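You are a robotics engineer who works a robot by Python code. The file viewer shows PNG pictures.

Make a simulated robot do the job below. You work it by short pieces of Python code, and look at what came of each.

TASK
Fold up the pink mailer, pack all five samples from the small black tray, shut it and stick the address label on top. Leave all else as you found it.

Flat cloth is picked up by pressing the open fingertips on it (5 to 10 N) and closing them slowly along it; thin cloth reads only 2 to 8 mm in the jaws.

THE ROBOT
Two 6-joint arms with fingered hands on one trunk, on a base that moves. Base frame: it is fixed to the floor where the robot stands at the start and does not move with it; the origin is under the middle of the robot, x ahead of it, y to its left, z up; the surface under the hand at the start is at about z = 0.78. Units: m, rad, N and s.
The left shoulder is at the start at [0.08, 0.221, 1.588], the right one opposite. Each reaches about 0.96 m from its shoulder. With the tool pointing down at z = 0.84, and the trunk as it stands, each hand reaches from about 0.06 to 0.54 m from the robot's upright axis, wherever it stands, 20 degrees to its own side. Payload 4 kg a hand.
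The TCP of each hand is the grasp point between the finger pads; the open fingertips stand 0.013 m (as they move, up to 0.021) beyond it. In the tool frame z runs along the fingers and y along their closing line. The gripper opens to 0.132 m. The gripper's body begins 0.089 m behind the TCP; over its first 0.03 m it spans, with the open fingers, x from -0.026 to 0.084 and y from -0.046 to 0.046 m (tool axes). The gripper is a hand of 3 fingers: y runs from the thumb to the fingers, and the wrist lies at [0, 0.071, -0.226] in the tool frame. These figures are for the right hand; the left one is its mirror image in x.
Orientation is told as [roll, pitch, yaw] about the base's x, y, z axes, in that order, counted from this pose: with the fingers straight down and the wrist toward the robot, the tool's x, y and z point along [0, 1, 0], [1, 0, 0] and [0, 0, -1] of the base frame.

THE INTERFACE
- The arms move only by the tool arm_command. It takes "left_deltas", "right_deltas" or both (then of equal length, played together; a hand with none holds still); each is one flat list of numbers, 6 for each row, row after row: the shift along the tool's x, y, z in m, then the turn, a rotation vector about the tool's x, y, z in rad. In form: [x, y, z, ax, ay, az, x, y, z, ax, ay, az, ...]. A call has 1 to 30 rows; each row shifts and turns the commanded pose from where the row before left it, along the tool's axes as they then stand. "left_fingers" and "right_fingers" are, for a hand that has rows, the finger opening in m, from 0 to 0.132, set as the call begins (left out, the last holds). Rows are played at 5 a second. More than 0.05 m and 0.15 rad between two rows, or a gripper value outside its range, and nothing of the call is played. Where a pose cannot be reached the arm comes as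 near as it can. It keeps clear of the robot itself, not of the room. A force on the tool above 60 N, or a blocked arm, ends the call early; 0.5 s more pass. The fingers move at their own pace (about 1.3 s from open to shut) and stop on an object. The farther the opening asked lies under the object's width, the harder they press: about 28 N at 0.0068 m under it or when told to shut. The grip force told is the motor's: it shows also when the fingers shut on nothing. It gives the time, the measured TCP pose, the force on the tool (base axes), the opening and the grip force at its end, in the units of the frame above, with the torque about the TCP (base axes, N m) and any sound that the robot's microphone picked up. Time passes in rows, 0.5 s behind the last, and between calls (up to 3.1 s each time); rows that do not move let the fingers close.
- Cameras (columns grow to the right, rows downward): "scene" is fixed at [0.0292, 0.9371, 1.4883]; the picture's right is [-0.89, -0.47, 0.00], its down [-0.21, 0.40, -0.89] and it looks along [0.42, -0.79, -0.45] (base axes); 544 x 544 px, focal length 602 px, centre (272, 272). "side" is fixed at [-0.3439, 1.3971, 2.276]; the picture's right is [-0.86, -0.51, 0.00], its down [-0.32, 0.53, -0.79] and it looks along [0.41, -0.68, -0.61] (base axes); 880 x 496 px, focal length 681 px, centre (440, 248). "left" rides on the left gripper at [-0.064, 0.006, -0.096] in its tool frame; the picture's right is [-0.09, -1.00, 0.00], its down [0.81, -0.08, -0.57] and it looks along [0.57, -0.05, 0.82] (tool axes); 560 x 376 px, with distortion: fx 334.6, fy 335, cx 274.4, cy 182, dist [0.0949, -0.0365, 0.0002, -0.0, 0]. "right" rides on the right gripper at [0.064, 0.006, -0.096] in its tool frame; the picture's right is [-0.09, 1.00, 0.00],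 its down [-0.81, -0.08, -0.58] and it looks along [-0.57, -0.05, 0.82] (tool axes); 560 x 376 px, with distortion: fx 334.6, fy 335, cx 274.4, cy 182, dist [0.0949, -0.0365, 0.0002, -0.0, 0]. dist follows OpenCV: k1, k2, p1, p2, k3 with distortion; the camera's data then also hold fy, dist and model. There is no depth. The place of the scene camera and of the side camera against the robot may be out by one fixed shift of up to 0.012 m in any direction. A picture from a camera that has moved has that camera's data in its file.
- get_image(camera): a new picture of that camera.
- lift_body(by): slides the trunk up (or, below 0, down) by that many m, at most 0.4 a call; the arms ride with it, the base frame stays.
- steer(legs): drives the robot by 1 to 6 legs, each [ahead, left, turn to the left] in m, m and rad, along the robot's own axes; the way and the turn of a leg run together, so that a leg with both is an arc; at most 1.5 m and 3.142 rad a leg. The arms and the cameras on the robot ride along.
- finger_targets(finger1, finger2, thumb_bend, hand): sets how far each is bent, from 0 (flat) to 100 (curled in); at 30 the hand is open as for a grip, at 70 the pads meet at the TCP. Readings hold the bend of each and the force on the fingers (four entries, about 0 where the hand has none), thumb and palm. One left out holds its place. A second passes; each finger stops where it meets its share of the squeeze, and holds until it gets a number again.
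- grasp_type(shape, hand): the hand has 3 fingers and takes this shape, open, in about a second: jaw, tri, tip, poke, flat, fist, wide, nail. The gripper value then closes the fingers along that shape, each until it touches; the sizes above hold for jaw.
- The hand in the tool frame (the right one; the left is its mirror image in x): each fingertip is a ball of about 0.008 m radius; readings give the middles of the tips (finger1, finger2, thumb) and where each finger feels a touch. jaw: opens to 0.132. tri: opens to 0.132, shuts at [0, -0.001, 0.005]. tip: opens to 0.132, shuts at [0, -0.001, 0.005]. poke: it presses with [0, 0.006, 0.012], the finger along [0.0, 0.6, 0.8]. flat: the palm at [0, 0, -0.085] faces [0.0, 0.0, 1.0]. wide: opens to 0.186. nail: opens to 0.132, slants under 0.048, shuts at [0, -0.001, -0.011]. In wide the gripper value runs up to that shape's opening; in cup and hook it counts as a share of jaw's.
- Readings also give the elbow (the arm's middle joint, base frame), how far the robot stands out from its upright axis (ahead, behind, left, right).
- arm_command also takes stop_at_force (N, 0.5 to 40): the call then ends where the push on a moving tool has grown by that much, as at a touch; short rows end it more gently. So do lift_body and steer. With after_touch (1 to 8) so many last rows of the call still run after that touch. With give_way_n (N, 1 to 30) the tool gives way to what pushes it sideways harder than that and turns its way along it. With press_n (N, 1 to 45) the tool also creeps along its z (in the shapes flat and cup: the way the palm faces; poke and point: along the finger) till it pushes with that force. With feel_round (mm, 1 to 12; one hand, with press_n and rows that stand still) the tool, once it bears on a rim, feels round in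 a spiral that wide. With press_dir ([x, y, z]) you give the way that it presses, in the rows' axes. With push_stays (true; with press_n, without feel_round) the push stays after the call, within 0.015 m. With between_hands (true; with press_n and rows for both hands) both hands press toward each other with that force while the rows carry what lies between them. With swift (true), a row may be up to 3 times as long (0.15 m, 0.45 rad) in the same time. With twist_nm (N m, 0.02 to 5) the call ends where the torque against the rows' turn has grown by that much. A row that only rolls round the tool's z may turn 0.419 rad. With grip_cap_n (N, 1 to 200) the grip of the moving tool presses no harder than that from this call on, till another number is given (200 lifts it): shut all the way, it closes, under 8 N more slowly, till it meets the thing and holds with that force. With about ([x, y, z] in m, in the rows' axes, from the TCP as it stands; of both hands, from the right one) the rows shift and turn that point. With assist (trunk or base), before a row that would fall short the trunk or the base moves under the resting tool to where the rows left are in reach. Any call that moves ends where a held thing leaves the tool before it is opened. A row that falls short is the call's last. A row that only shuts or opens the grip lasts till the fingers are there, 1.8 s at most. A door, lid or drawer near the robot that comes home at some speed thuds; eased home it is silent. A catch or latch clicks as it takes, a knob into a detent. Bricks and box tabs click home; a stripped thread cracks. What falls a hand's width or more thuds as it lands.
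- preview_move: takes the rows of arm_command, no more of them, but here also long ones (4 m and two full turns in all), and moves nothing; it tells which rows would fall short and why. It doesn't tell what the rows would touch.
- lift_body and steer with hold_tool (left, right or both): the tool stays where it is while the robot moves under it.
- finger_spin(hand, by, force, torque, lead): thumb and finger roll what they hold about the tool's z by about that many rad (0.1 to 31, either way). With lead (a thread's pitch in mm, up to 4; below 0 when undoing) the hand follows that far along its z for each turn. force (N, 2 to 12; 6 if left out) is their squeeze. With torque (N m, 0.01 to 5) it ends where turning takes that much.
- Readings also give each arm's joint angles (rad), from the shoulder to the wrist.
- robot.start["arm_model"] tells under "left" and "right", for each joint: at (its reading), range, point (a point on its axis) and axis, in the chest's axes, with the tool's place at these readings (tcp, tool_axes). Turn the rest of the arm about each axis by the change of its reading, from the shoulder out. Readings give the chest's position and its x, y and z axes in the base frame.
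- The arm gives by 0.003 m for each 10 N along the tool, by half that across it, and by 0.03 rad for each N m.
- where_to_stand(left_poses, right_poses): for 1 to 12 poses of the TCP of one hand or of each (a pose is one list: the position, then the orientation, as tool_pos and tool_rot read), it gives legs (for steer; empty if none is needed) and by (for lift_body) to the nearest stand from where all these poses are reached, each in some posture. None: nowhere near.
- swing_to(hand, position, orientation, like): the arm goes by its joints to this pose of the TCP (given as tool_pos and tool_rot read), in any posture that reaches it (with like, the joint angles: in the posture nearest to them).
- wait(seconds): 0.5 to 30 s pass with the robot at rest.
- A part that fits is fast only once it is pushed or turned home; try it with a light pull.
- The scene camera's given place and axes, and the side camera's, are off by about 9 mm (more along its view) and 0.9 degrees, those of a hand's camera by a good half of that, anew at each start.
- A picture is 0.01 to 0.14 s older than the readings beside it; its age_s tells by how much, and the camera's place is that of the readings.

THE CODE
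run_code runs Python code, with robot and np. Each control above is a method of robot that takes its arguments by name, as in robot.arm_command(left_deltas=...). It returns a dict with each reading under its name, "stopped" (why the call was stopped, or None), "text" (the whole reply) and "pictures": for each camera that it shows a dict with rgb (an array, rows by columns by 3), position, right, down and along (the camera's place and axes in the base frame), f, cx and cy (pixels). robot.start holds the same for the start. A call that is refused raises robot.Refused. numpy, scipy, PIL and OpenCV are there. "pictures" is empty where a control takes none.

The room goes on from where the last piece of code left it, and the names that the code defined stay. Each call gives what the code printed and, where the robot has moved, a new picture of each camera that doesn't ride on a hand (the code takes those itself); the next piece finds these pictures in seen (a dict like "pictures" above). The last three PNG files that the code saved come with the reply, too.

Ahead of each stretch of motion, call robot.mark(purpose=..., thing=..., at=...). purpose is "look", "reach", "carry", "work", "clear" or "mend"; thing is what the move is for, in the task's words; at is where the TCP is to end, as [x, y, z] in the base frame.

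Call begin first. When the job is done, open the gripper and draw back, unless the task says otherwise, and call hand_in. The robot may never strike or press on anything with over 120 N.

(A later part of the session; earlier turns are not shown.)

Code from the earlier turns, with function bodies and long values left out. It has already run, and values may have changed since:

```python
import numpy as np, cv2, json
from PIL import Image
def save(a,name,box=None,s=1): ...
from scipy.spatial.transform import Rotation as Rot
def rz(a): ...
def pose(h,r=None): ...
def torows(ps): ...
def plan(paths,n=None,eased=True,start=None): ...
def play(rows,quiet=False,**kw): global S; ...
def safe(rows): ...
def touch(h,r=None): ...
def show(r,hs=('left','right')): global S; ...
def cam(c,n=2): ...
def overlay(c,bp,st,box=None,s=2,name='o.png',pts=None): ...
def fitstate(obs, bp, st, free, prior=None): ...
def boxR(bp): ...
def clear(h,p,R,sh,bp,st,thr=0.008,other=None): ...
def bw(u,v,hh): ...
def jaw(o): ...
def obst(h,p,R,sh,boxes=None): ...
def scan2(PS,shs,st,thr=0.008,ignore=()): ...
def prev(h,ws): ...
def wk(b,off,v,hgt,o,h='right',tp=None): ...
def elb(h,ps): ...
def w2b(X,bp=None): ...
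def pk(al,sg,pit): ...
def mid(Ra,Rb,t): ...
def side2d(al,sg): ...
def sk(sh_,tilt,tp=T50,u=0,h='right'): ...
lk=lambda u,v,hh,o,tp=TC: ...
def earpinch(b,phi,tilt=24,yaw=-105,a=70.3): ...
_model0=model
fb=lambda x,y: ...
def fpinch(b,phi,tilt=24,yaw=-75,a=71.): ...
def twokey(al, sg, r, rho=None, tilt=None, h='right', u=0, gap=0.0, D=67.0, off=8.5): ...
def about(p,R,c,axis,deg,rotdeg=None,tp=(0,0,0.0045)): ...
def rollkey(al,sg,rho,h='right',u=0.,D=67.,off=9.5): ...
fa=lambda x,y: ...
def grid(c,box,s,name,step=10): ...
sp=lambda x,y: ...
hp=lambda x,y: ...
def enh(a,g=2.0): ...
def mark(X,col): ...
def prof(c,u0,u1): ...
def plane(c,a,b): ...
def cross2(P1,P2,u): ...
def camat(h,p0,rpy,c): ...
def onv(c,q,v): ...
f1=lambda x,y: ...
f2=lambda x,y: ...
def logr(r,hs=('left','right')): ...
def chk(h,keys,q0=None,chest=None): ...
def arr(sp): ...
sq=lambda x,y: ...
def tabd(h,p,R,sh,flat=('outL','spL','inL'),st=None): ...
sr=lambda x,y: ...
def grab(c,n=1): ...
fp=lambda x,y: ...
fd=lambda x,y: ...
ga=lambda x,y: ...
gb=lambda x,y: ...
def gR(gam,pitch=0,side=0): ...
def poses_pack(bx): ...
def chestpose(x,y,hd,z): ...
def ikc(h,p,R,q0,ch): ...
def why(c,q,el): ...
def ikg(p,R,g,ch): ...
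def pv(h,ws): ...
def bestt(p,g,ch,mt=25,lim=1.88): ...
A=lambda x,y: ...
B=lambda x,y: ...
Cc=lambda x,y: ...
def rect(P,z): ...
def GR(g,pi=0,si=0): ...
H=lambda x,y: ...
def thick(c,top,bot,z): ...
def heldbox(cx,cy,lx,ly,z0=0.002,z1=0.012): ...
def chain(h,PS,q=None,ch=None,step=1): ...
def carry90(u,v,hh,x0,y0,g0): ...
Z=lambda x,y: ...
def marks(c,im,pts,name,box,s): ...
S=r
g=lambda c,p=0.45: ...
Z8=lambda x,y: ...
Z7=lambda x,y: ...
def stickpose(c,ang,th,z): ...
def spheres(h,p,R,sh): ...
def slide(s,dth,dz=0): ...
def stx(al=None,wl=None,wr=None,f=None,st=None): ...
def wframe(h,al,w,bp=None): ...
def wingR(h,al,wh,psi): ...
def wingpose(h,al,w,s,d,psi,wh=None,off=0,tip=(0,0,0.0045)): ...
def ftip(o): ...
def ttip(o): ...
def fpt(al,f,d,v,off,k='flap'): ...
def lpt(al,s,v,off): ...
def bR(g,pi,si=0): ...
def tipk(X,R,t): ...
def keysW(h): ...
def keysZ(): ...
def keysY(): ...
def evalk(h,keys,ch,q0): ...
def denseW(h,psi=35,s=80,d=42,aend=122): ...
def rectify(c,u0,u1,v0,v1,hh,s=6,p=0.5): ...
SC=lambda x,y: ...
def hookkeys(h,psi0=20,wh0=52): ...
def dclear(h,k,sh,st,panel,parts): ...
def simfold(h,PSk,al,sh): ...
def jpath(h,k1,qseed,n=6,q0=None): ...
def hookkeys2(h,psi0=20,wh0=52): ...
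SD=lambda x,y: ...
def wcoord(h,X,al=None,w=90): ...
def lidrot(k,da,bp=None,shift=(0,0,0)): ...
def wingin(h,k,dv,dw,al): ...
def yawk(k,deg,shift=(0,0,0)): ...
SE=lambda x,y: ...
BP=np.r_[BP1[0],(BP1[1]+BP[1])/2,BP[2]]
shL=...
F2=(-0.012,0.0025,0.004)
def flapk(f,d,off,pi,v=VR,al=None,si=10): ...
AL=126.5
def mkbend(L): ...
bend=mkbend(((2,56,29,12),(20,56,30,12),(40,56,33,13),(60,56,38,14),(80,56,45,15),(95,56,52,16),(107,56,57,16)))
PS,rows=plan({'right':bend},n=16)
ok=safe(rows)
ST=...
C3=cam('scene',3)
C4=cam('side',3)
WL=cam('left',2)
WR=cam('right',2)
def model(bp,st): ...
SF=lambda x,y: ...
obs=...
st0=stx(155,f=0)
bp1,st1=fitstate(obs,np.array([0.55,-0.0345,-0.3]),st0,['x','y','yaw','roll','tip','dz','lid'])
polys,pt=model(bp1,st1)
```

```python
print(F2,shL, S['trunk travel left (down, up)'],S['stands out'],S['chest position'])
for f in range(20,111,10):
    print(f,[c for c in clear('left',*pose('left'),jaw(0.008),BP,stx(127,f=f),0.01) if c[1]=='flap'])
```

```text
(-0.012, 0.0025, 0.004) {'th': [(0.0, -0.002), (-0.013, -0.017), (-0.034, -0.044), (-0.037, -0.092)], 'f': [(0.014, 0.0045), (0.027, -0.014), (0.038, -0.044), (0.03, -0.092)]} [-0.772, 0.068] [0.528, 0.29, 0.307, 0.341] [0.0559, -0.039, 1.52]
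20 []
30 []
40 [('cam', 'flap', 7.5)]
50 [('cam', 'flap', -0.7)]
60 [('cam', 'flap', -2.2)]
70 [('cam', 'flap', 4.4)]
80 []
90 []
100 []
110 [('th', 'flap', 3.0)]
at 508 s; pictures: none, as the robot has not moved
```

```python
BPold=BP.copy();BP=np.array([0.537,-0.003,np.radians(-3)]);ST=stx(141,90,90,0)
ch=(np.array(S['chest position']),np.array(S['chest axes']).T)
qL=S['left_joint angles'];qR=S['right_joint angles']
pL,RL=pose('left');print(np.round(boxR(BP).T@RL,2))
def rk(al,f,d,off,pi,v=-20,si=10,yw=0): return tipk(fpt(al,f,d,v,off),rz(yw)@bR(-90,pi,si),F2)
for dx in (0,-0.05,-0.1):
  ch2=(ch[0]+[dx,0,0],ch[1]);print('dx',dx)
  for si in (10,25):
    keys=[('h',rk(141,0,56,0.0115*1000,45,si=si)),('30',rk(141,30,53,9.5,52,si=si)),('60',rk(141,60,50,9.5,60,si=si)),('85',rk(141,85,47,9.5,66,si=si)),('t1',rk(148,104,45,9.5,74,si=si)),('t2',rk(159,98,45,9.5,76,si=si))]
    print(' si',si,[(n,why(c,q,el),round(q[4],2)) for n,c,q,el in evalk('right',keys,ch2,qR)])
  keys=[('s%d,%d'%(pi,si),tipk(bw(91,20,58),bR(90,pi,si),(0,0,0.004))) for pi,si in[(10,-20),(25,-20),(25,-40),(10,-45),(35,-45)]]
  print(' L',[(n,why(c,q,el),round(q[4],2)) for n,c,q,el in evalk('left',keys,ch2,qL)])
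print(np.round(rk(159,98,45,9.5,76)[0],3))
```

```text
[[-0.01 -0.07  1.  ]
 [-0.    1.    0.07]
 [-1.   -0.   -0.01]]
dx 0
 si 10 [('h', '0 q4 2.08 q6 -0.66 q7 1.67 el -15 -288', np.float64(0.49)), ('30', '0 q4 1.99 q6 -0.40 q7 1.64 el -22 -311', np.float64(0.43)), ('60', '6 q4 1.84 q6 -0.14 q7 1.51 el -15 -317', np.float64(0.46)), ('85', '9 q4 1.70 q6 0.05 q7 2.63 el -6 -308', np.float64(-0.74)), ('t1', '2 q4 1.48 q6 0.28 q7 1.75 el 10 -294', np.float64(0.05)), ('t2', '0 q4 1.32 q6 0.42 q7 1.62 el 23 -285', np.float64(0.17))]
 si 25 [('h', '14 q4 2.02 q6 -0.85 q7 1.05 el -36 -265', np.float64(1.14)), ('30', '0 q4 1.93 q6 -0.70 q7 0.74 el -49 -281', np.float64(1.31)), ('60', '0 q4 1.79 q6 -0.61 q7 0.33 el -45 -286', np.float64(1.57)), ('85', '1 q4 1.66 q6 -0.61 q7 0.02 el -33 -279', np.float64(1.78)), ('t1', '8 q4 1.45 q6 -0.67 q7 -0.43 el -13 -269', np.float64(2.07)), ('t2', '0 q4 1.30 q6 -0.71 q7 -0.65 el 0 -265', np.float64(2.24))]
 L [('s10,-20', '0 q4 0.86 q6 -1.31 q7 1.10 el 241 213', np.float64(1.11)), ('s25,-20', '0 q4 1.02 q6 -1.21 q7 0.87 el 191 216', np.float64(1.18)), ('s25,-40', '17 q4 0.21 q6 -1.48 q7 0.35 el 311 238', np.float64(1.42)), ('s10,-45', '37 q4 0.21 q6 -1.51 q7 0.62 el 319 239', np.float64(1.42)), ('s35,-45', '28 q4 0.21 q6 -1.53 q7 0.14 el 301 242', np.float64(1.45))]
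dx -0.05
 si 10 [('h', '0 q4 2.00 q6 -0.74 q7 1.55 el 12 -256', np.float64(0.6)), ('30', '0 q4 1.92 q6 -0.50 q7 1.40 el -3 -275', np.float64(0.64)), ('60', '2 q4 1.77 q6 -0.27 q7 1.02 el -3 -280', np.float64(0.92)), ('85', '5 q4 1.64 q6 -0.19 q7 0.26 el 5 -273', np.float64(1.59)), ('t1', '2 q4 1.41 q6 -0.30 q7 -0.86 el 23 -262', np.float64(2.6)), ('t2', '0 q4 1.26 q6 -0.41 q7 -1.13 el 35 -254', np.float64(2.86))]
 si 25 [('h', '0 q4 1.93 q6 -0.93 q7 1.05 el 4 -243', np.float64(1.14)), ('30', '10 q4 1.86 q6 -0.80 q7 0.77 el -15 -254', np.float64(1.28)), ('60', '10 q4 1.72 q6 -0.72 q7 0.39 el -14 -257', np.float64(1.5)), ('85', '0 q4 1.58 q6 -0.71 q7 0.10 el -2 -252', np.float64(1.68)), ('t1', '0 q4 1.37 q6 -0.74 q7 -0.32 el 17 -244', np.float64(1.94)), ('t2', '0 q4 1.22 q6 -0.78 q7 -0.53 el 29 -240', np.float64(2.09))]
 L [('s10,-20', '8 q4 0.34 q6 -1.23 q7 0.89 el 332 209', np.float64(1.17)), ('s25,-20', '0 q4 0.74 q6 -1.18 q7 0.77 el 256 213', np.float64(1.21)), ('s25,-40', '40 q4 0.21 q6 -1.39 q7 0.39 el 325 233', np.float64(1.43)), ('s10,-45', '59 q4 0.21 q6 -1.42 q7 0.65 el 332 234', np.float64(1.43)), ('s35,-45', '49 q4 0.21 q6 -1.44 q7 0.19 el 317 237', np.float64(1.46))]
dx -0.1
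 si 10 [('h', '0 q4 1.90 q6 -0.80 q7 1.47 el 49 -232', np.float64(0.67)), ('30', '0 q4 1.83 q6 -0.58 q7 1.28 el 26 -246', np.float64(0.75)), ('60', '0 q4 1.69 q6 -0.38 q7 0.89 el 23 -251', np.float64(1.02)), ('85', '1 q4 1.56 q6 -0.30 q7 0.33 el 32 -245', np.float64(1.49)), ('t1', '0 q4 1.33 q6 -0.36 q7 -0.57 el 50 -235', np.float64(2.27)), ('t2', '0 q4 1.18 q6 -0.45 q7 -0.88 el 61 -228', np.float64(2.56))]
 si 25 [('h', '0 q4 1.82 q6 -0.99 q7 1.05 el 48 -226', np.float64(1.15)), ('30', '0 q4 1.76 q6 -0.87 q7 0.78 el 26 -234', np.float64(1.27)), ('60', '0 q4 1.63 q6 -0.79 q7 0.42 el 24 -236', np.float64(1.46)), ('85', '0 q4 1.49 q6 -0.77 q7 0.14 el 36 -232', np.float64(1.62)), ('t1', '0 q4 1.27 q6 -0.80 q7 -0.27 el 56 -225', np.float64(1.87)), ('t2', '0 q4 1.12 q6 -0.83 q7 -0.47 el 69 -221', np.float64(2.0))]
 L [('s10,-20', '41 q4 0.21 q6 -1.12 q7 0.83 el 357 204', np.float64(1.19)), ('s25,-20', '23 q4 0.21 q6 -1.09 q7 0.53 el 345 208', np.float64(1.31)), ('s25,-40', '64 q4 0.21 q6 -1.30 q7 0.42 el 337 227', np.float64(1.43)), ('s10,-45', '84 q4 0.21 q6 -1.33 q7 0.67 el 343 230', np.float64(1.44)), ('s35,-45', '73 q4 0.21 q6 -1.35 q7 0.23 el 330 231', np.float64(1.47))]
[ 0.455 -0.017  0.885]
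at 508 s; pictures: none, as the robot has not moved
```

```python
pR,RR=pose('right');pL,RL=pose('left')
hov=rk(141,0,54,13,46,v=-15,si=22)
PSR,_=plan({'right':[(pR+[-0.004,0,0.016],RR),hov]},n=9)
PSL,_=plan({'left':[(pL+[-0.024,0.011,-0.004],RL),(pL+[-0.032,0.014,-0.014],RL)]},n=9)
PS={'right':PSR['right']+[PSR['right'][-1]]*4,'left':[PSL['left'][0]]*4+PSL['left']}
rows={h:torows(v) for h,v in PS.items()}
print(np.round(hov[0],4));chain('right',PS);chain('left',PS)
if safe(rows):
    robot.mark(purpose='mend',thing='pink mailer',at=[float(x) for x in PS['left'][-1][0]])
    r=play(rows)
    C3=cam('scene',3);WL=cam('left',2);WR=cam('right',2)
    save(C3['rgb'],'a.png',(140,140,400,400),4);save(enh(WL['rgb'],1.4),'b.png',None,2);save(WR['rgb'],'c.png',None,2)
```

```text
[ 0.4705 -0.0137  1.0106]
  ik worst row 9 7 q4 2.03 q6 -0.77 q7 1.13 el -31 -273 | maxstep 0.06 | end 7 q4 2.03 q6 -0.77 q7 1.13 el -31 -273
  ik worst row 12 0 q4 1.10 q6 -0.83 q7 -1.07 el 23 233 | maxstep 0.02 | end 0 q4 1.09 q6 -0.84 q7 -1.07 el 24 233
t 511.2 stopped None
right pos [0.4717, -0.0131, 1.0047] rot [ 48.1  15.1 -76.9] F [0.4, 0.9, 0.3] T [0.02, 0.02, 0.0] open 0.0 grip 22.1
    ff [0.1, 0.0, 0.0, 0.1, 0.0, 0.0] bend [73.0, 73.0, 72.0] q [-0.485, -0.429, 0.0, 2.021, 1.038, -0.742, 1.131]
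    tips [[0.4829, -0.013, 1.0098], [0.4651, -0.0132, 0.9944], [0.4727, -0.0107, 1.0038]] touch None
left pos [0.5335, 0.0821, 0.8911] rot [-88.9   0.1  90.8] F [0.5, -0.3, -0.8] T [-0.07, 0.11, 0.11] open 0.0093 grip 21.9
    ff [11.6, 6.2, 0.0, 0.1, 17.3, 0.0] bend [68.0, 67.0, 81.0] q [-0.185, -0.258, 0.0, 1.115, 2.435, -0.836, -1.047]
    tips [[0.5383, 0.0944, 0.9037], [0.5384, 0.0961, 0.8784], [0.5314, 0.0826, 0.8916]] touch [array([0.5372, 0.0885, 0.9022]), array([0.5373, 0.0896, 0.8788]), array([0.5327, 0.088 , 0.8915])]
  > stops so far: 1, the hardest at 66 N
at 511 s; pictures: scene, side, a.png, b.png, c.png
```

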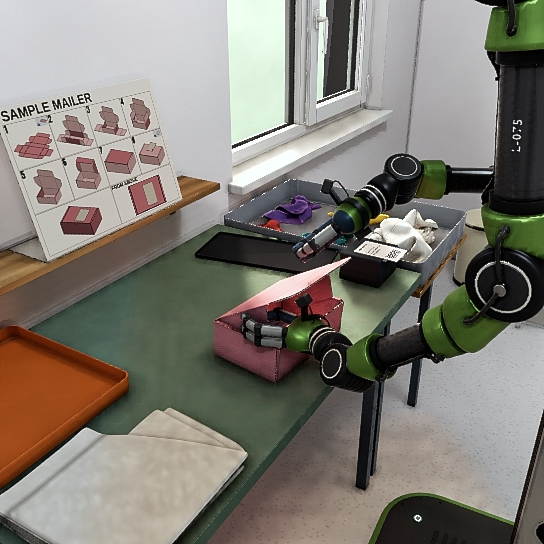

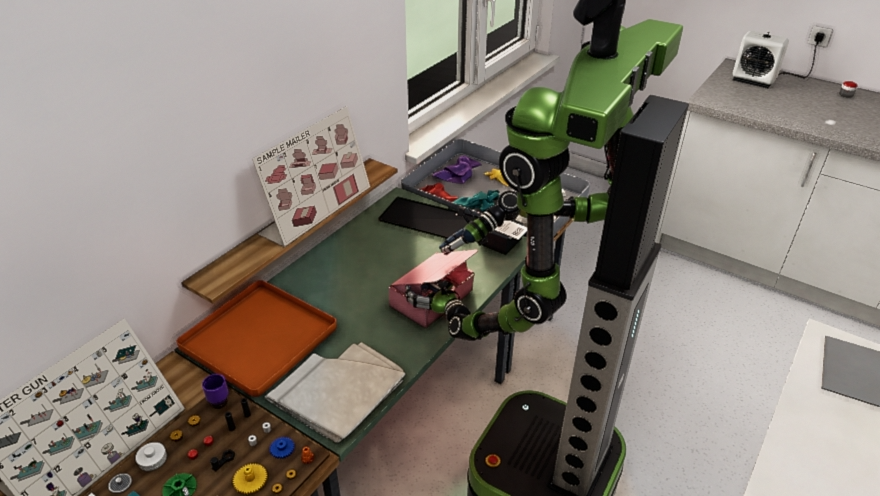

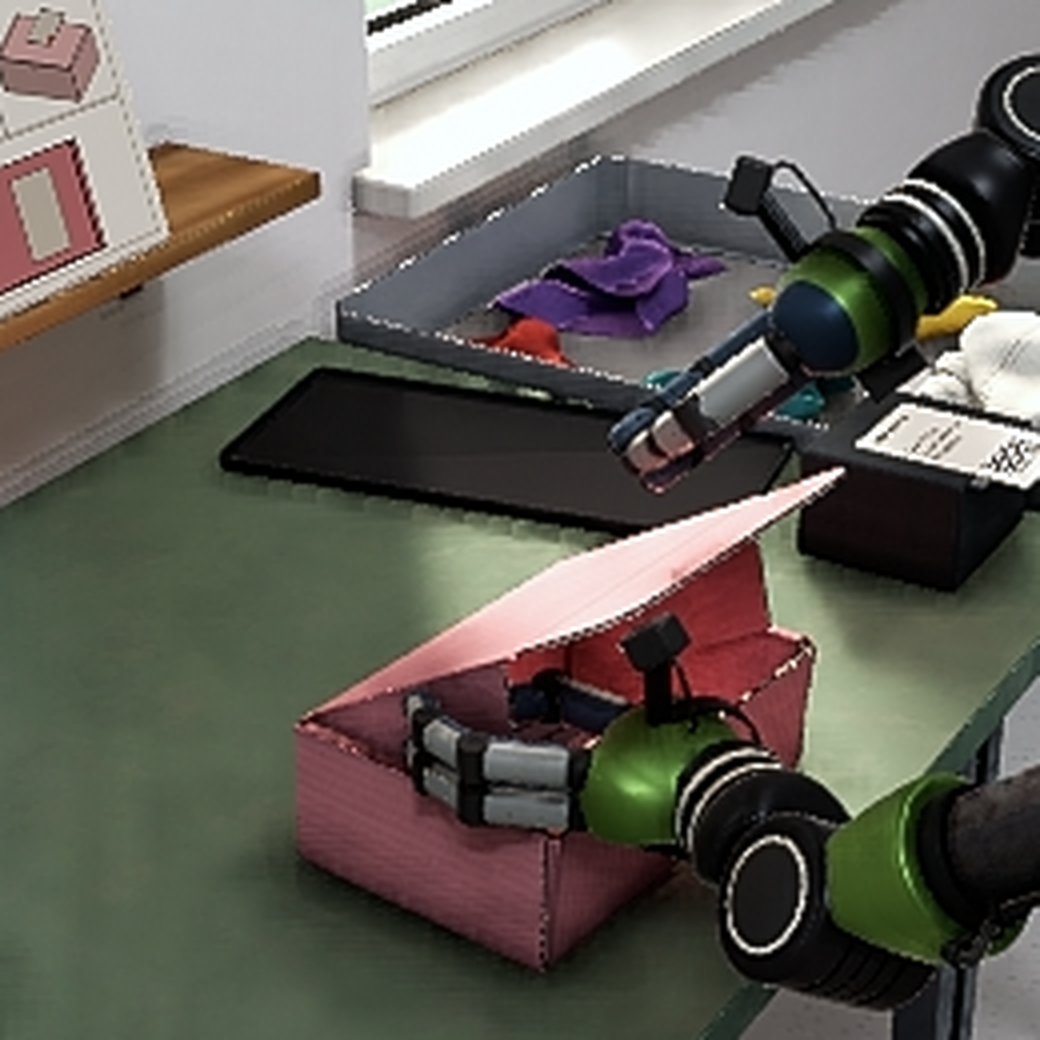

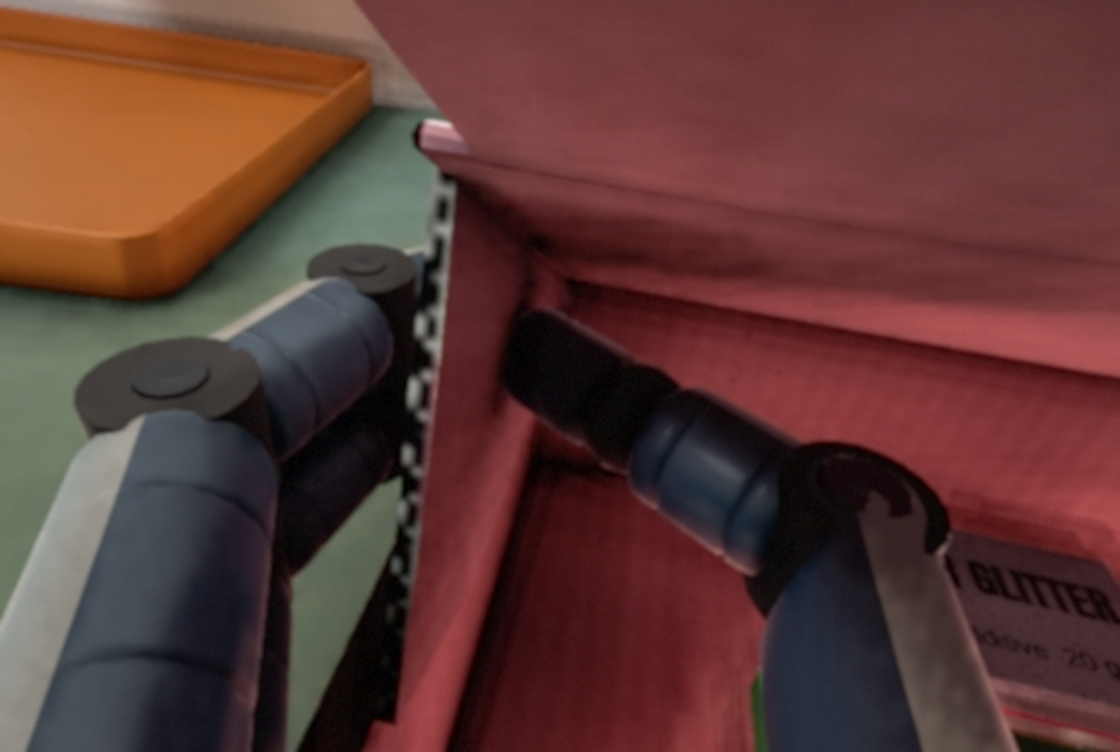

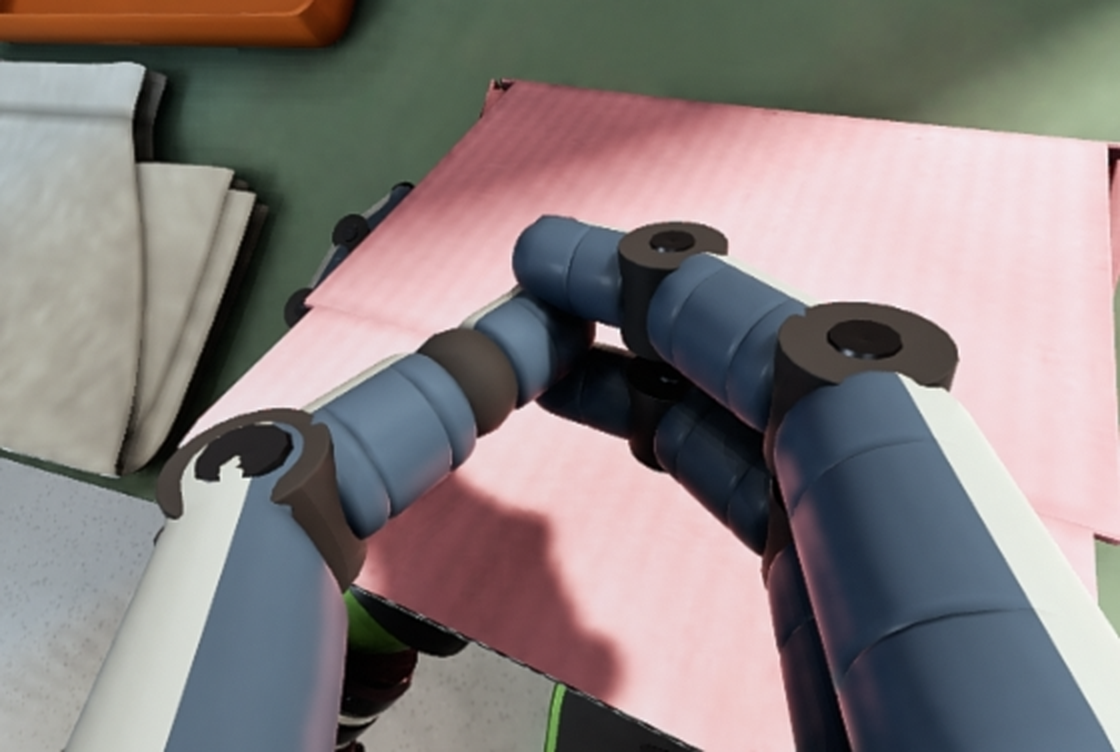

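```python
obs=[(C3,('outL',79.5,198),SF(299,724)),(C3,('outL',79.5,119),SF(299,853)),(C3,('outL',-79.5,198),SF(545,840)),(C3,('outL',-79.5,119),SF(541,970)),(C3,('outR',-79.5,-198),SF(812,640)),
(C3,('lid',306.5,108),SF(508,657)),
(WR,('lid',156,108,-1.5),H(513,81)),(WR,('lid',156,-108,-1.5),H(1107,145)),(WR,('lid',306.5,108,-1.5),H(306,303)),(WR,('flap',306.5,-103,-1.5),H(1095,535)),
(WL,('lid',306.5,108),H(422,136)),(WL,('flap',306.5,103),H(467,150))]
st0=stx(148,f=0);st0['roll']=0.;st0['dz']=0.
bp1,st1=fitstate(obs,BP,st0,['x','y','yaw','roll','tip','dz','lid','back'])
print(st1['lid']+st1['back'])
overlay(C3,bp1,st1,(140,140,400,400),4,'a.png');overlay(WR,bp1,st1,None,2,'b.png');overlay(WL,bp1,st1,None,2,'c.png')
polys,pt=model(bp1,st1);print(np.round(polys['floor'],4))
print(clear('left',*pose('left'),jaw(0.008),bp1,st1))
```

```text
bp [ 0.5206 -0.0161] -9.42 {'back': np.float64(88.4), 'lid': np.float64(59.2), 'wingL': 90, 'ebL': 90, 'flap': 0, 'ebR': 90.0, 'front': np.float64(83.1), 'efL': 90, 'efR': 90.0, 'outR': 90, 'spR': 90, 'inR': 90, 'tip': np.float64(-1.5), 'outL': 90, 'spL': 90, 'inL': 90, 'wingR': 90, 'roll': np.float64(0.9), 'dz': np.float64(2.1)} res [-0.9, -0.3, -0.3, -0.1, 0.8, -0.8, 0.5, 0.6, -0.3, 0.6, 1.3, 0.2, 2.7, 0.1, 0.3, -0.3, 1.7, 1.0, -1.3, -0.7, -4.1, 0.4, 4.0, -0.9]
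147.66220368207536
[[ 0.6159  0.0887  0.787 ]
 [ 0.577  -0.1461  0.7833]
 [ 0.4252 -0.1209  0.7793]
 [ 0.464   0.1139  0.783 ]]
[('f1', 'lid', 6.6), ('f1tip', 'lid', -0.8), ('cam', 'flap', -8.2), ('f2', 'front', 7.8), ('f2', 'wingL', -2.0), ('thtip', 'wingL', 0.9), ('f1', 'wingL', -1.5), ('f2tip', 'wingL', -8.7), ('f1tip', 'wingL', -8.8), ('f2', 'efL', 7.1), ('f2', 'outL', 5.3), ('f2tip', 'spL', 7.0), ('f2', 'spL', 5.3), ('f2tip', 'inL', 7.0), ('f2', 'inL', 6.0)]
at 511 s; pictures: a.png, b.png, c.png
```

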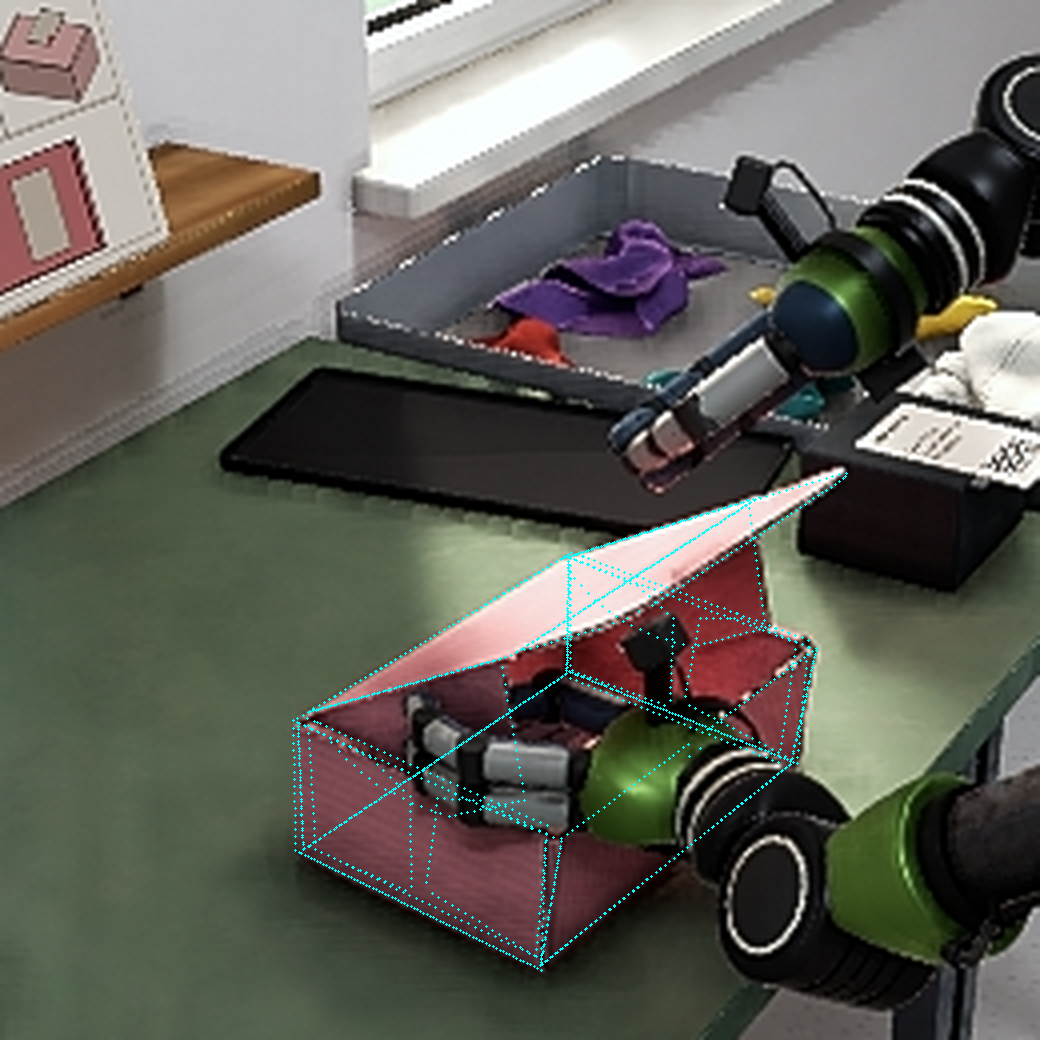

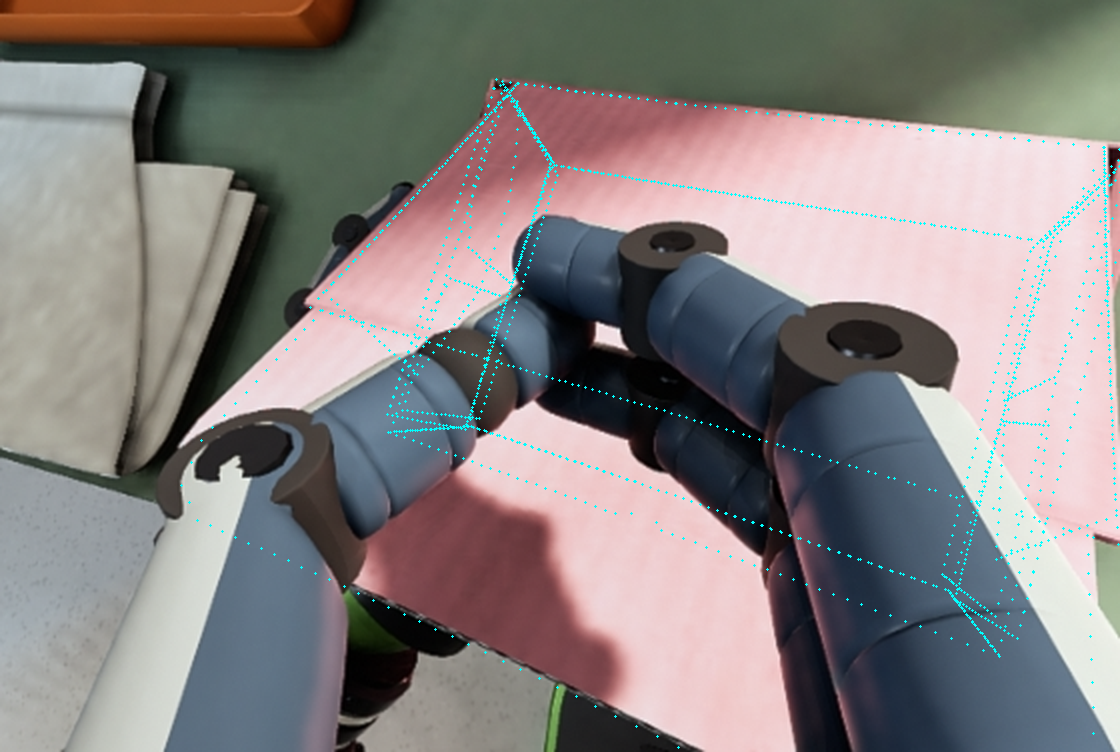

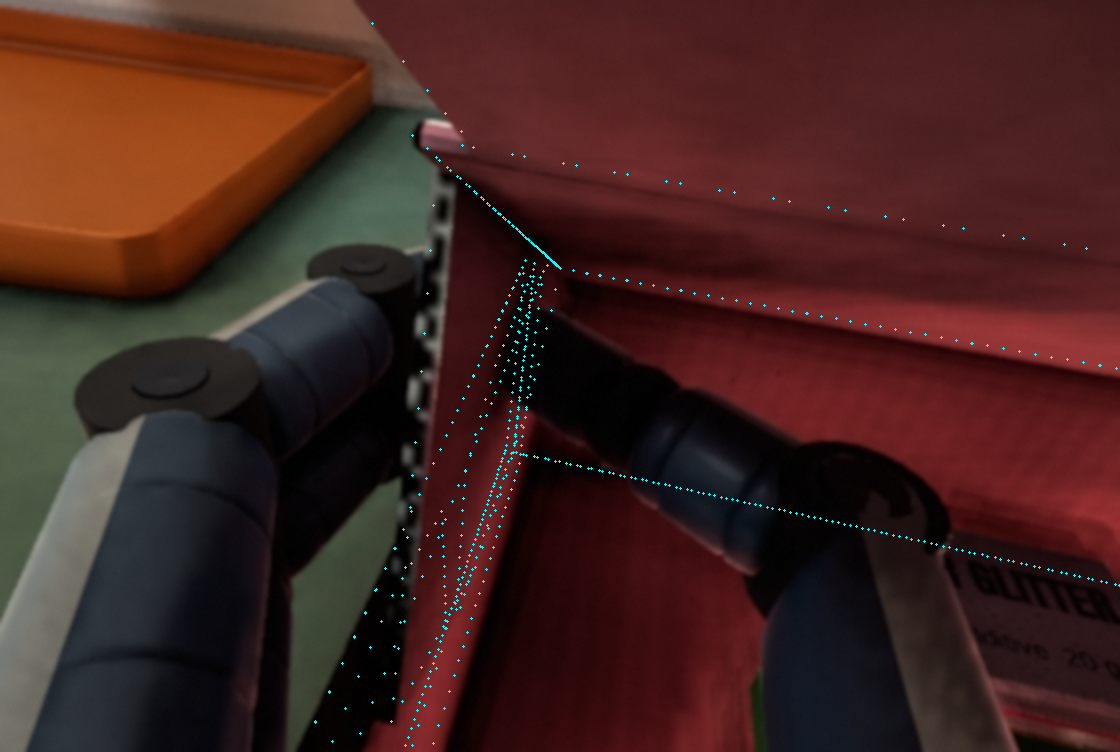

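```python
BP=np.array([0.5206,-0.0161,np.radians(-9.4)]);ST=stx(146.5,90,90,0);ST['back']=88.4;ST=stx(146.5)
ch=(np.array(S['chest position']),np.array(S['chest axes']).T)
qL=S['left_joint angles'];qR=S['right_joint angles']
print('pinch now',[w2b(t) for t in touch('left')],[wcoord('left',146.5,90,t) if 0 else 0 for t in touch('left')])
for dx in (0,-0.04):
  ch2=(ch[0]+[dx,0,0],ch[1]);print('dx',dx)
  for si in (15,22,30):
    keys=[('h',rk(135,0,56,11.5,45,v=0,si=si)),('30',rk(135,30,53,9.5,48,v=0,si=si)),('60',rk(135,60,50,9.5,52,v=0,si=si)),('85',rk(135,85,47,9.5,58,v=0,si=si)),('t1',rk(148,104,45,9.5,70,v=0,si=si)),('t2',rk(159,98,45,9.5,72,v=0,si=si))]
    print(' si',si,[(n,why(c,q,el),round(float(q[4]),2)) for n,c,q,el in evalk('right',keys,ch2,qR)])
  keys=[('s%d,%d'%(pi,si),tipk(bw(91,20,58),bR(90,pi,si),(0,0,0.004))) for pi,si in[(10,-10),(25,-10),(25,-20),(25,-30),(35,-20)]]
  print(' L',[(n,why(c,q,el),round(float(q[4]),2)) for n,c,q,el in evalk('left',keys,ch2,qL)])
```

```text
pinch now [array([ -0.7, 105.9, 122.2]), array([ -0.8, 107. ,  98.8]), array([ -5.1, 104.7, 111.5])] [0, 0, 0]
dx 0
 si 15 [('h', '0 q4 2.10 q6 -0.59 q7 1.82 el -10 -292', 0.4), ('30', '0 q4 2.04 q6 -0.43 q7 1.89 el -13 -309', 0.29), ('60', '2 q4 1.93 q6 -0.28 q7 1.92 el -9 -314', 0.21), ('85', '7 q4 1.81 q6 -0.12 q7 1.97 el -3 -311', 0.07), ('t1', '3 q4 1.51 q6 0.26 q7 1.36 el 18 -301', 0.55), ('t2', '0 q4 1.36 q6 0.40 q7 1.38 el 31 -291', 0.53)]
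 si 22 [('h', '0 q4 2.09 q6 -0.61 q7 1.44 el -25 -287', 0.8), ('30', '0 q4 2.02 q6 -0.46 q7 1.34 el -30 -304', 0.84), ('60', '1 q4 1.91 q6 -0.33 q7 1.09 el -27 -309', 1.02), ('85', '3 q4 1.80 q6 -0.24 q7 0.58 el -20 -305', 1.44), ('t1', '1 q4 1.51 q6 -0.31 q7 -0.92 el 2 -298', 2.77), ('t2', '5 q4 1.37 q6 -0.42 q7 -1.04 el 12 -290', 2.86)]
 si 30 [('h', '6 q4 2.04 q6 -0.74 q7 1.09 el -36 -274', 1.16), ('30', '0 q4 1.98 q6 -0.62 q7 0.91 el -44 -289', 1.27), ('60', '0 q4 1.87 q6 -0.55 q7 0.65 el -41 -293', 1.45), ('85', '0 q4 1.76 q6 -0.53 q7 0.32 el -33 -289', 1.67), ('t1', '0 q4 1.48 q6 -0.55 q7 -0.45 el -10 -284', 2.23), ('t2', '0 q4 1.34 q6 -0.59 q7 -0.70 el 3 -280', 2.44)]
 L [('s10,-10', '0 q4 0.99 q6 -1.29 q7 1.23 el 224 196', 0.92), ('s25,-10', '0 q4 1.15 q6 -1.14 q7 1.01 el 171 205', 1.0), ('s25,-20', '0 q4 1.01 q6 -1.28 q7 0.83 el 194 211', 1.16), ('s25,-30', '0 q4 0.76 q6 -1.42 q7 0.65 el 233 218', 1.29), ('s35,-20', '0 q4 1.04 q6 -1.21 q7 0.63 el 170 214', 1.24)]
dx -0.04
 si 15 [('h', '0 q4 2.04 q6 -0.66 q7 1.69 el 9 -265', 0.52), ('30', '0 q4 1.98 q6 -0.50 q7 1.67 el 0 -280', 0.49), ('60', '0 q4 1.88 q6 -0.35 q7 1.57 el 0 -285', 0.54), ('85', '5 q4 1.76 q6 -0.20 q7 1.26 el 4 -283', 0.75), ('t1', '4 q4 1.47 q6 0.21 q7 1.91 el 22 -275', -0.05), ('t2', '0 q4 1.32 q6 0.34 q7 1.72 el 34 -267', 0.12)]
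 si 22 [('h', '0 q4 2.02 q6 -0.70 q7 1.38 el -1 -261', 0.86), ('30', '4 q4 1.96 q6 -0.56 q7 1.25 el -12 -275', 0.92), ('60', '0 q4 1.86 q6 -0.44 q7 1.01 el -12 -279', 1.09), ('85', '2 q4 1.75 q6 -0.36 q7 0.61 el -6 -277', 1.39), ('t1', '0 q4 1.46 q6 -0.36 q7 -0.56 el 11 -271', 2.37), ('t2', '0 q4 1.32 q6 -0.44 q7 -0.87 el 24 -265', 2.65)]
 si 30 [('h', '1 q4 1.98 q6 -0.82 q7 1.09 el -6 -252', 1.17), ('30', '14 q4 1.92 q6 -0.72 q7 0.92 el -19 -264', 1.26), ('60', '13 q4 1.82 q6 -0.65 q7 0.68 el -19 -267', 1.41), ('85', '7 q4 1.70 q6 -0.62 q7 0.38 el -12 -264', 1.59), ('t1', '0 q4 1.43 q6 -0.62 q7 -0.31 el 6 -259', 2.06), ('t2', '0 q4 1.29 q6 -0.66 q7 -0.54 el 19 -255', 2.24)]
 L [('s10,-10', '0 q4 0.75 q6 -1.24 q7 1.15 el 275 190', 0.94), ('s25,-10', '0 q4 0.98 q6 -1.13 q7 0.95 el 216 199', 1.02), ('s25,-20', '0 q4 0.79 q6 -1.25 q7 0.76 el 245 208', 1.18), ('s25,-30', '11 q4 0.29 q6 -1.37 q7 0.45 el 317 217', 1.33), ('s35,-20', '0 q4 0.85 q6 -1.20 q7 0.57 el 219 211', 1.26)]
at 511 s; pictures: none, as the robot has not moved
```

```python
pL,RL=pose('left')
for pi in (90,96,102):
  for si in (10,4):
    k=(bw(-43,100,110),bR(90,pi,si));c,q,el=ikc('left',*k,qL,ch)
    fmax=[f for f in range(0,110,2) if any(x[1]=='flap' and x[2]<2 for x in clear('left',*k,jaw(0.006),BP,stx(146.5,f=f),0.003))]
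    print(pi,si,why(c,q,el),'q5 %.2f'%q[4],'flap hits at',fmax[:1],[x for x in clear('left',*k,jaw(0.024),BP,ST,0.008)],obst('left',*k,jaw(0.024)))
```

```text
90 10 1 q4 1.14 q6 -0.88 q7 -1.10 el -5 238 q5 2.47 flap hits at [68] [('f2', 'wingL', 4.6), ('f1', 'wingL', 5.3), ('f2tip', 'wingL', -1.2), ('f1tip', 'wingL', -1.2)] (382, 'palm')
90 4 0 q4 1.13 q6 -1.02 q7 -0.93 el -2 224 q5 2.18 flap hits at [68] [('f2', 'wingL', 5.7), ('f1', 'wingL', 5.9), ('f2tip', 'wingL', -1.3), ('f1tip', 'wingL', -1.3)] (387, 'th')
96 10 0 q4 0.97 q6 -1.04 q7 -1.24 el 20 233 q5 2.55 flap hits at [74] [('f2', 'wingL', 4.6), ('f1', 'wingL', 5.6), ('f2tip', 'wingL', -1.2), ('f1tip', 'wingL', -1.2), ('f2', 'outL', 5.7), ('f2', 'spL', 6.3)] (382, 'palm')
96 4 0 q4 0.97 q6 -1.15 q7 -1.10 el 23 223 q5 2.27 flap hits at [74] [('f2', 'wingL', 5.7), ('f1', 'wingL', 6.0), ('f2tip', 'wingL', -1.3), ('f1tip', 'wingL', -1.3), ('f2', 'outL', 7.7), ('f2', 'spL', 7.7)] (387, 'th')
102 10 0 q4 0.76 q6 -1.22 q7 -1.37 el 56 226 q5 2.60 flap hits at [78] [('wrist', 'table', 6.2), ('f2', 'front', 5.1), ('f2', 'wingL', 4.6), ('f1', 'wingL', 5.9), ('f2tip', 'wingL', -1.2), ('f1tip', 'wingL', -1.2), ('f2', 'efL', 6.0), ('f2', 'outL', 2.8), ('f2', 'spL', 3.0)] (381, 'palm')
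102 4 0 q4 0.76 q6 -1.30 q7 -1.26 el 60 223 q5 2.34 flap hits at [78] [('wrist', 'table', 7.1), ('f2', 'wingL', 5.7), ('f1', 'wingL', 6.2), ('f2tip', 'wingL', -1.3), ('f1tip', 'wingL', -1.3), ('f2', 'outL', 6.1), ('f2', 'spL', 6.1)] (386, 'th')
at 511 s; pictures: none, as the robot has not moved
```

```python
pL,RL=pose('left')
k=(bw(-43,103,113),bR(90,100,4))
PS,_=plan({'left':[k]},n=6)
PS={'left':[PS['left'][0]]*1+PS['left']};rows={'left':torows(PS['left'])}
chain('left',PS);scan2(PS,{'left':jaw(0.028),'right':jaw(0)},ST)
if safe(rows):
    robot.mark(purpose='mend',thing='pink mailer',at=[float(x) for x in k[0]])
    r=play(rows,left_fingers=0.028)
    C3=cam('scene',3);WL=cam('left',2);WR=cam('right',2)
    overlay(C3,BP,ST,(140,140,400,400),4,'a.png');save(enh(WL['rgb'],1.4),'b.png',None,2);overlay(WR,BP,ST,None,2,'c.png')
```

```text
ik worst row 5 0 q4 0.95 q6 -1.12 q7 -1.14 el 32 225 | maxstep 0.08 | end 0 q4 0.86 q6 -1.25 q7 -1.18 el 42 222
  near: {('l', 'f1tip', 'lid'): (4.1, 0), ('l', 'cam', 'flap'): (-2.0, 0), ('l', 'f2', 'wingL'): (5.2, 0), ('l', 'f1', 'wingL'): (5.3, 0), ('l', 'f2tip', 'wingL'): (-0.1, 0), ('l', 'f1tip', 'wingL'): (0.0, 0), ('l', 'f2', 'outL'): (6.8, 3), ('l', 'f2', 'spL'): (7.7, 3), ('l', 'f2', 'front'): (7.7, 3)}
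t 514.1 stopped None
left pos [0.4938, 0.0922, 0.8921] rot [-99.9   0.3  84.7] F [0.3, 0.4, 0.3] T [-0.01, 0.03, -0.03] open 0.0277 grip 0.0
    ff [0.0, 0.1, 0.1, 0.0, 0.1, 0.0] bend [61.0, 61.0, 62.0] q [0.01, -0.206, 0.0, 0.88, 2.279, -1.246, -1.178]
    tips [[0.4988, 0.1145, 0.905], [0.5028, 0.1141, 0.8813], [0.4963, 0.0686, 0.8921]] touch None
  > stops so far: 1, the hardest at 66 N
at 514 s; pictures: scene, side, a.png, b.png, c.png
```

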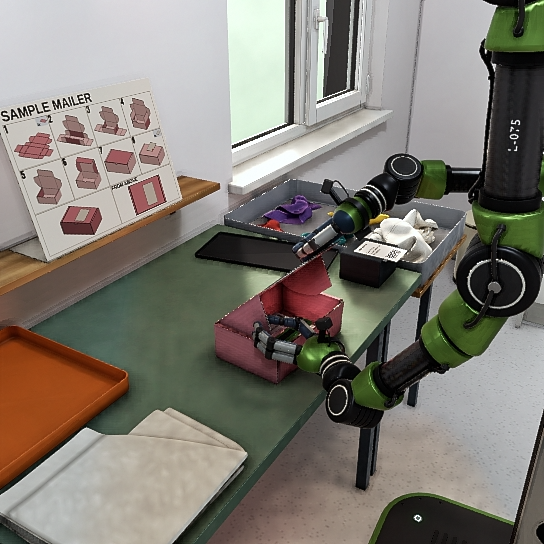

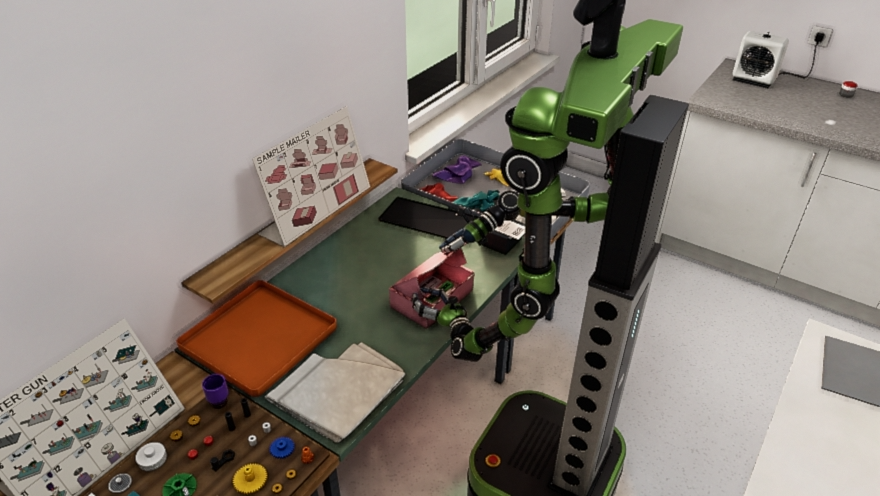

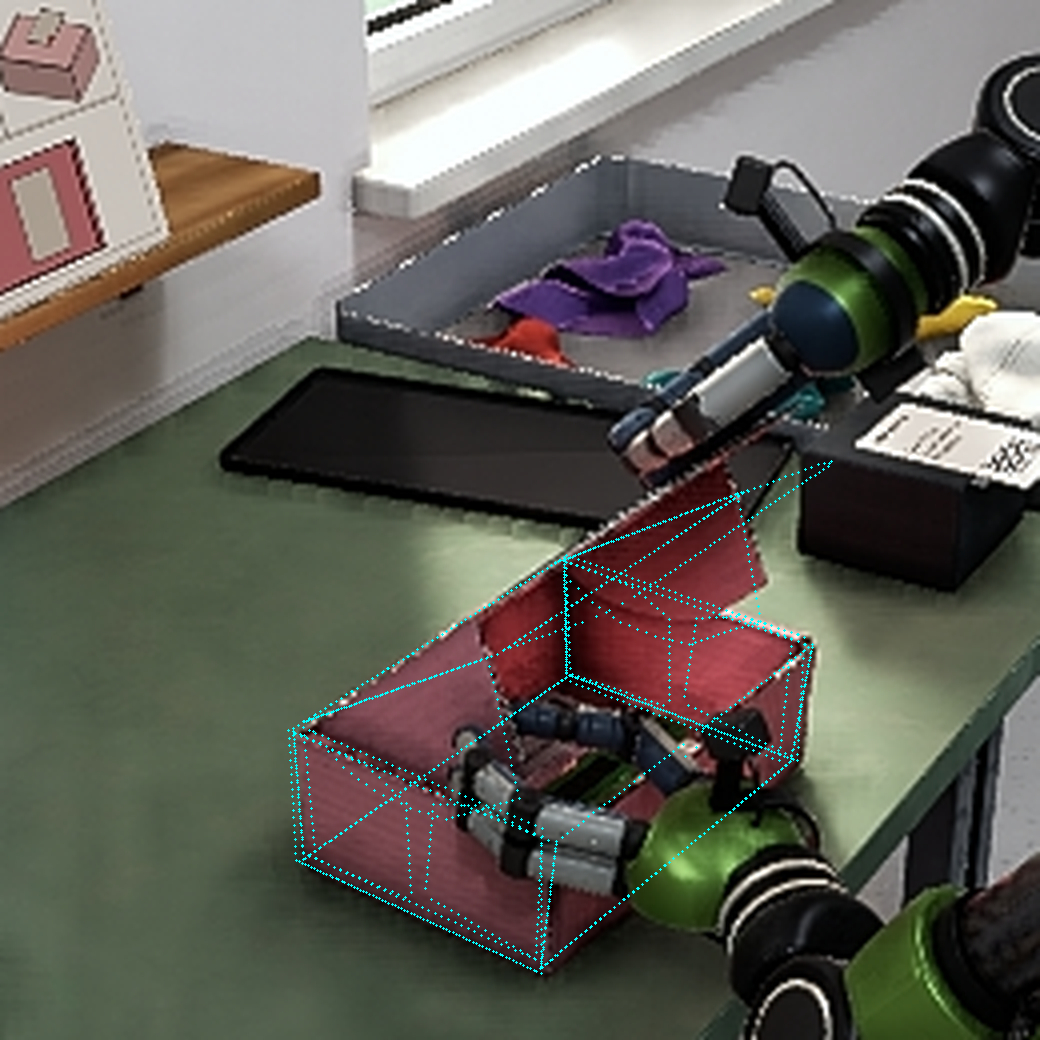

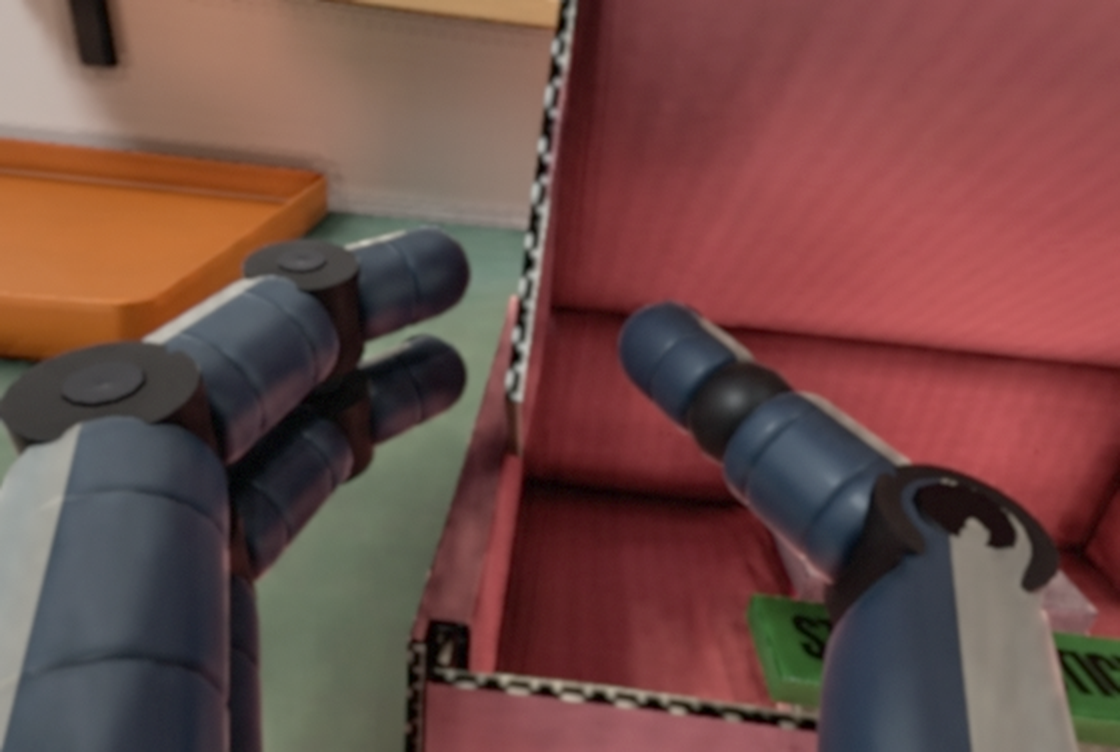

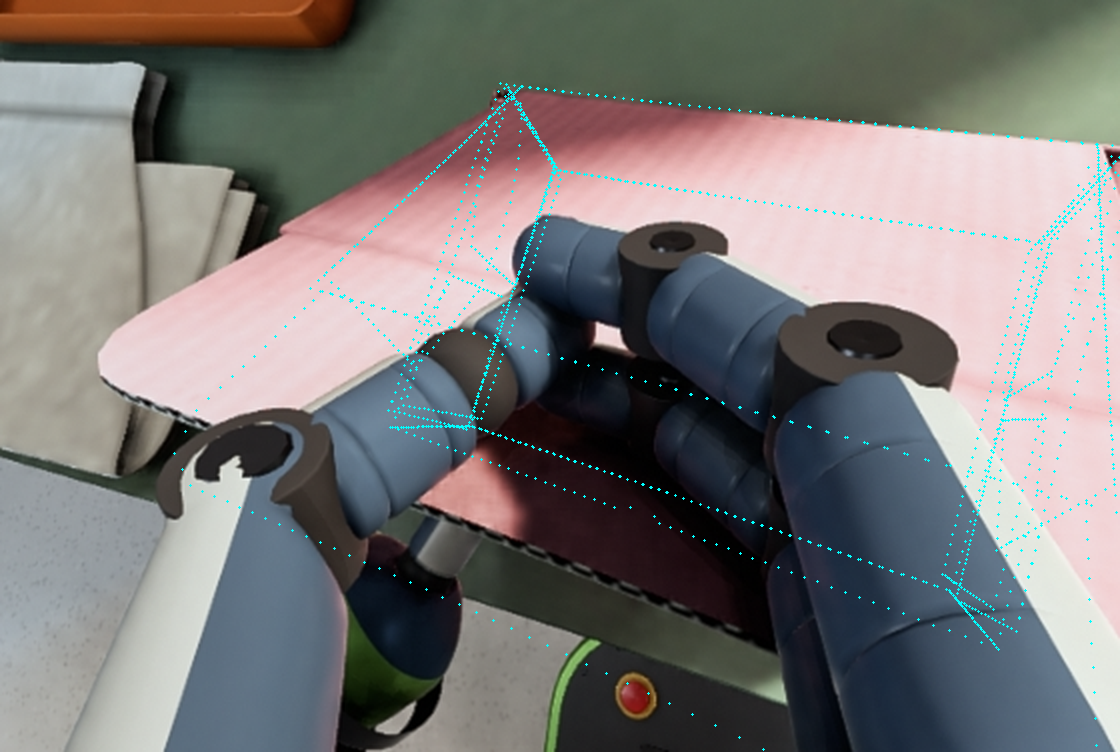

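```python
obs=[(C3,('outL',79.5,198),SF(305,727)),(C3,('outL',79.5,119),SF(305,857)),(C3,('outL',-79.5,119),SF(549,974)),(C3,('outR',-79.5,-198),SF(812,640)),
(C3,('wingR',275,-177.4),SF(768,583)),
(WR,('lid',156,108,-1.5),H(512,88)),(WR,('lid',156,-108,-1.5),H(1104,148)),(WR,('lid',306.5,108,-1.5),H(281,230)),(WR,('flap',379,85,-1.5),H(101,376)),(WR,('flap',360,103,-1.5),H(127,324)),
(WL,('wingL',275,177.4),H(515,400)),(WL,('front',-155.7,116),H(422,676))]
st0=stx(138,92,90,0)
bp1,st1=fitstate(obs,BP,st0,['x','y','yaw','lid','back','flap','wingL','front'])
print(st1['lid']+st1['back'])
overlay(C3,bp1,st1,(140,140,400,400),4,'a.png');overlay(WR,bp1,st1,None,2,'b.png');overlay(WL,bp1,st1,None,2,'c.png')
print(clear('right',*pose('right'),jaw(0),bp1,st1))
```

```text
bp [ 0.5178 -0.0165] -8.95 {'back': np.float64(89.2), 'lid': np.float64(47.2), 'wingL': np.float64(90.2), 'ebL': 90, 'flap': np.float64(-1.2), 'ebR': 90.0, 'front': np.float64(86.6), 'efL': 90, 'efR': 90.0, 'outR': 90, 'spR': 90, 'inR': 90, 'tip': 0.0, 'outL': 90, 'spL': 90, 'inL': 90, 'wingR': 90} res [-2.1, 2.0, -0.3, 1.9, 0.5, 0.7, -0.3, -0.2, -0.7, -0.1, 3.9, 2.7, -2.2, 0.7, -0.4, -1.6, 0.8, 2.2, -0.1, -3.7, -0.2, 1.7, 0.6, 0.2]
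136.40464222016092
[('th', 'flap', 6.5), ('f2tip', 'flap', -2.5), ('f2', 'flap', -2.5)]
at 514 s; pictures: a.png, b.png, c.png
```

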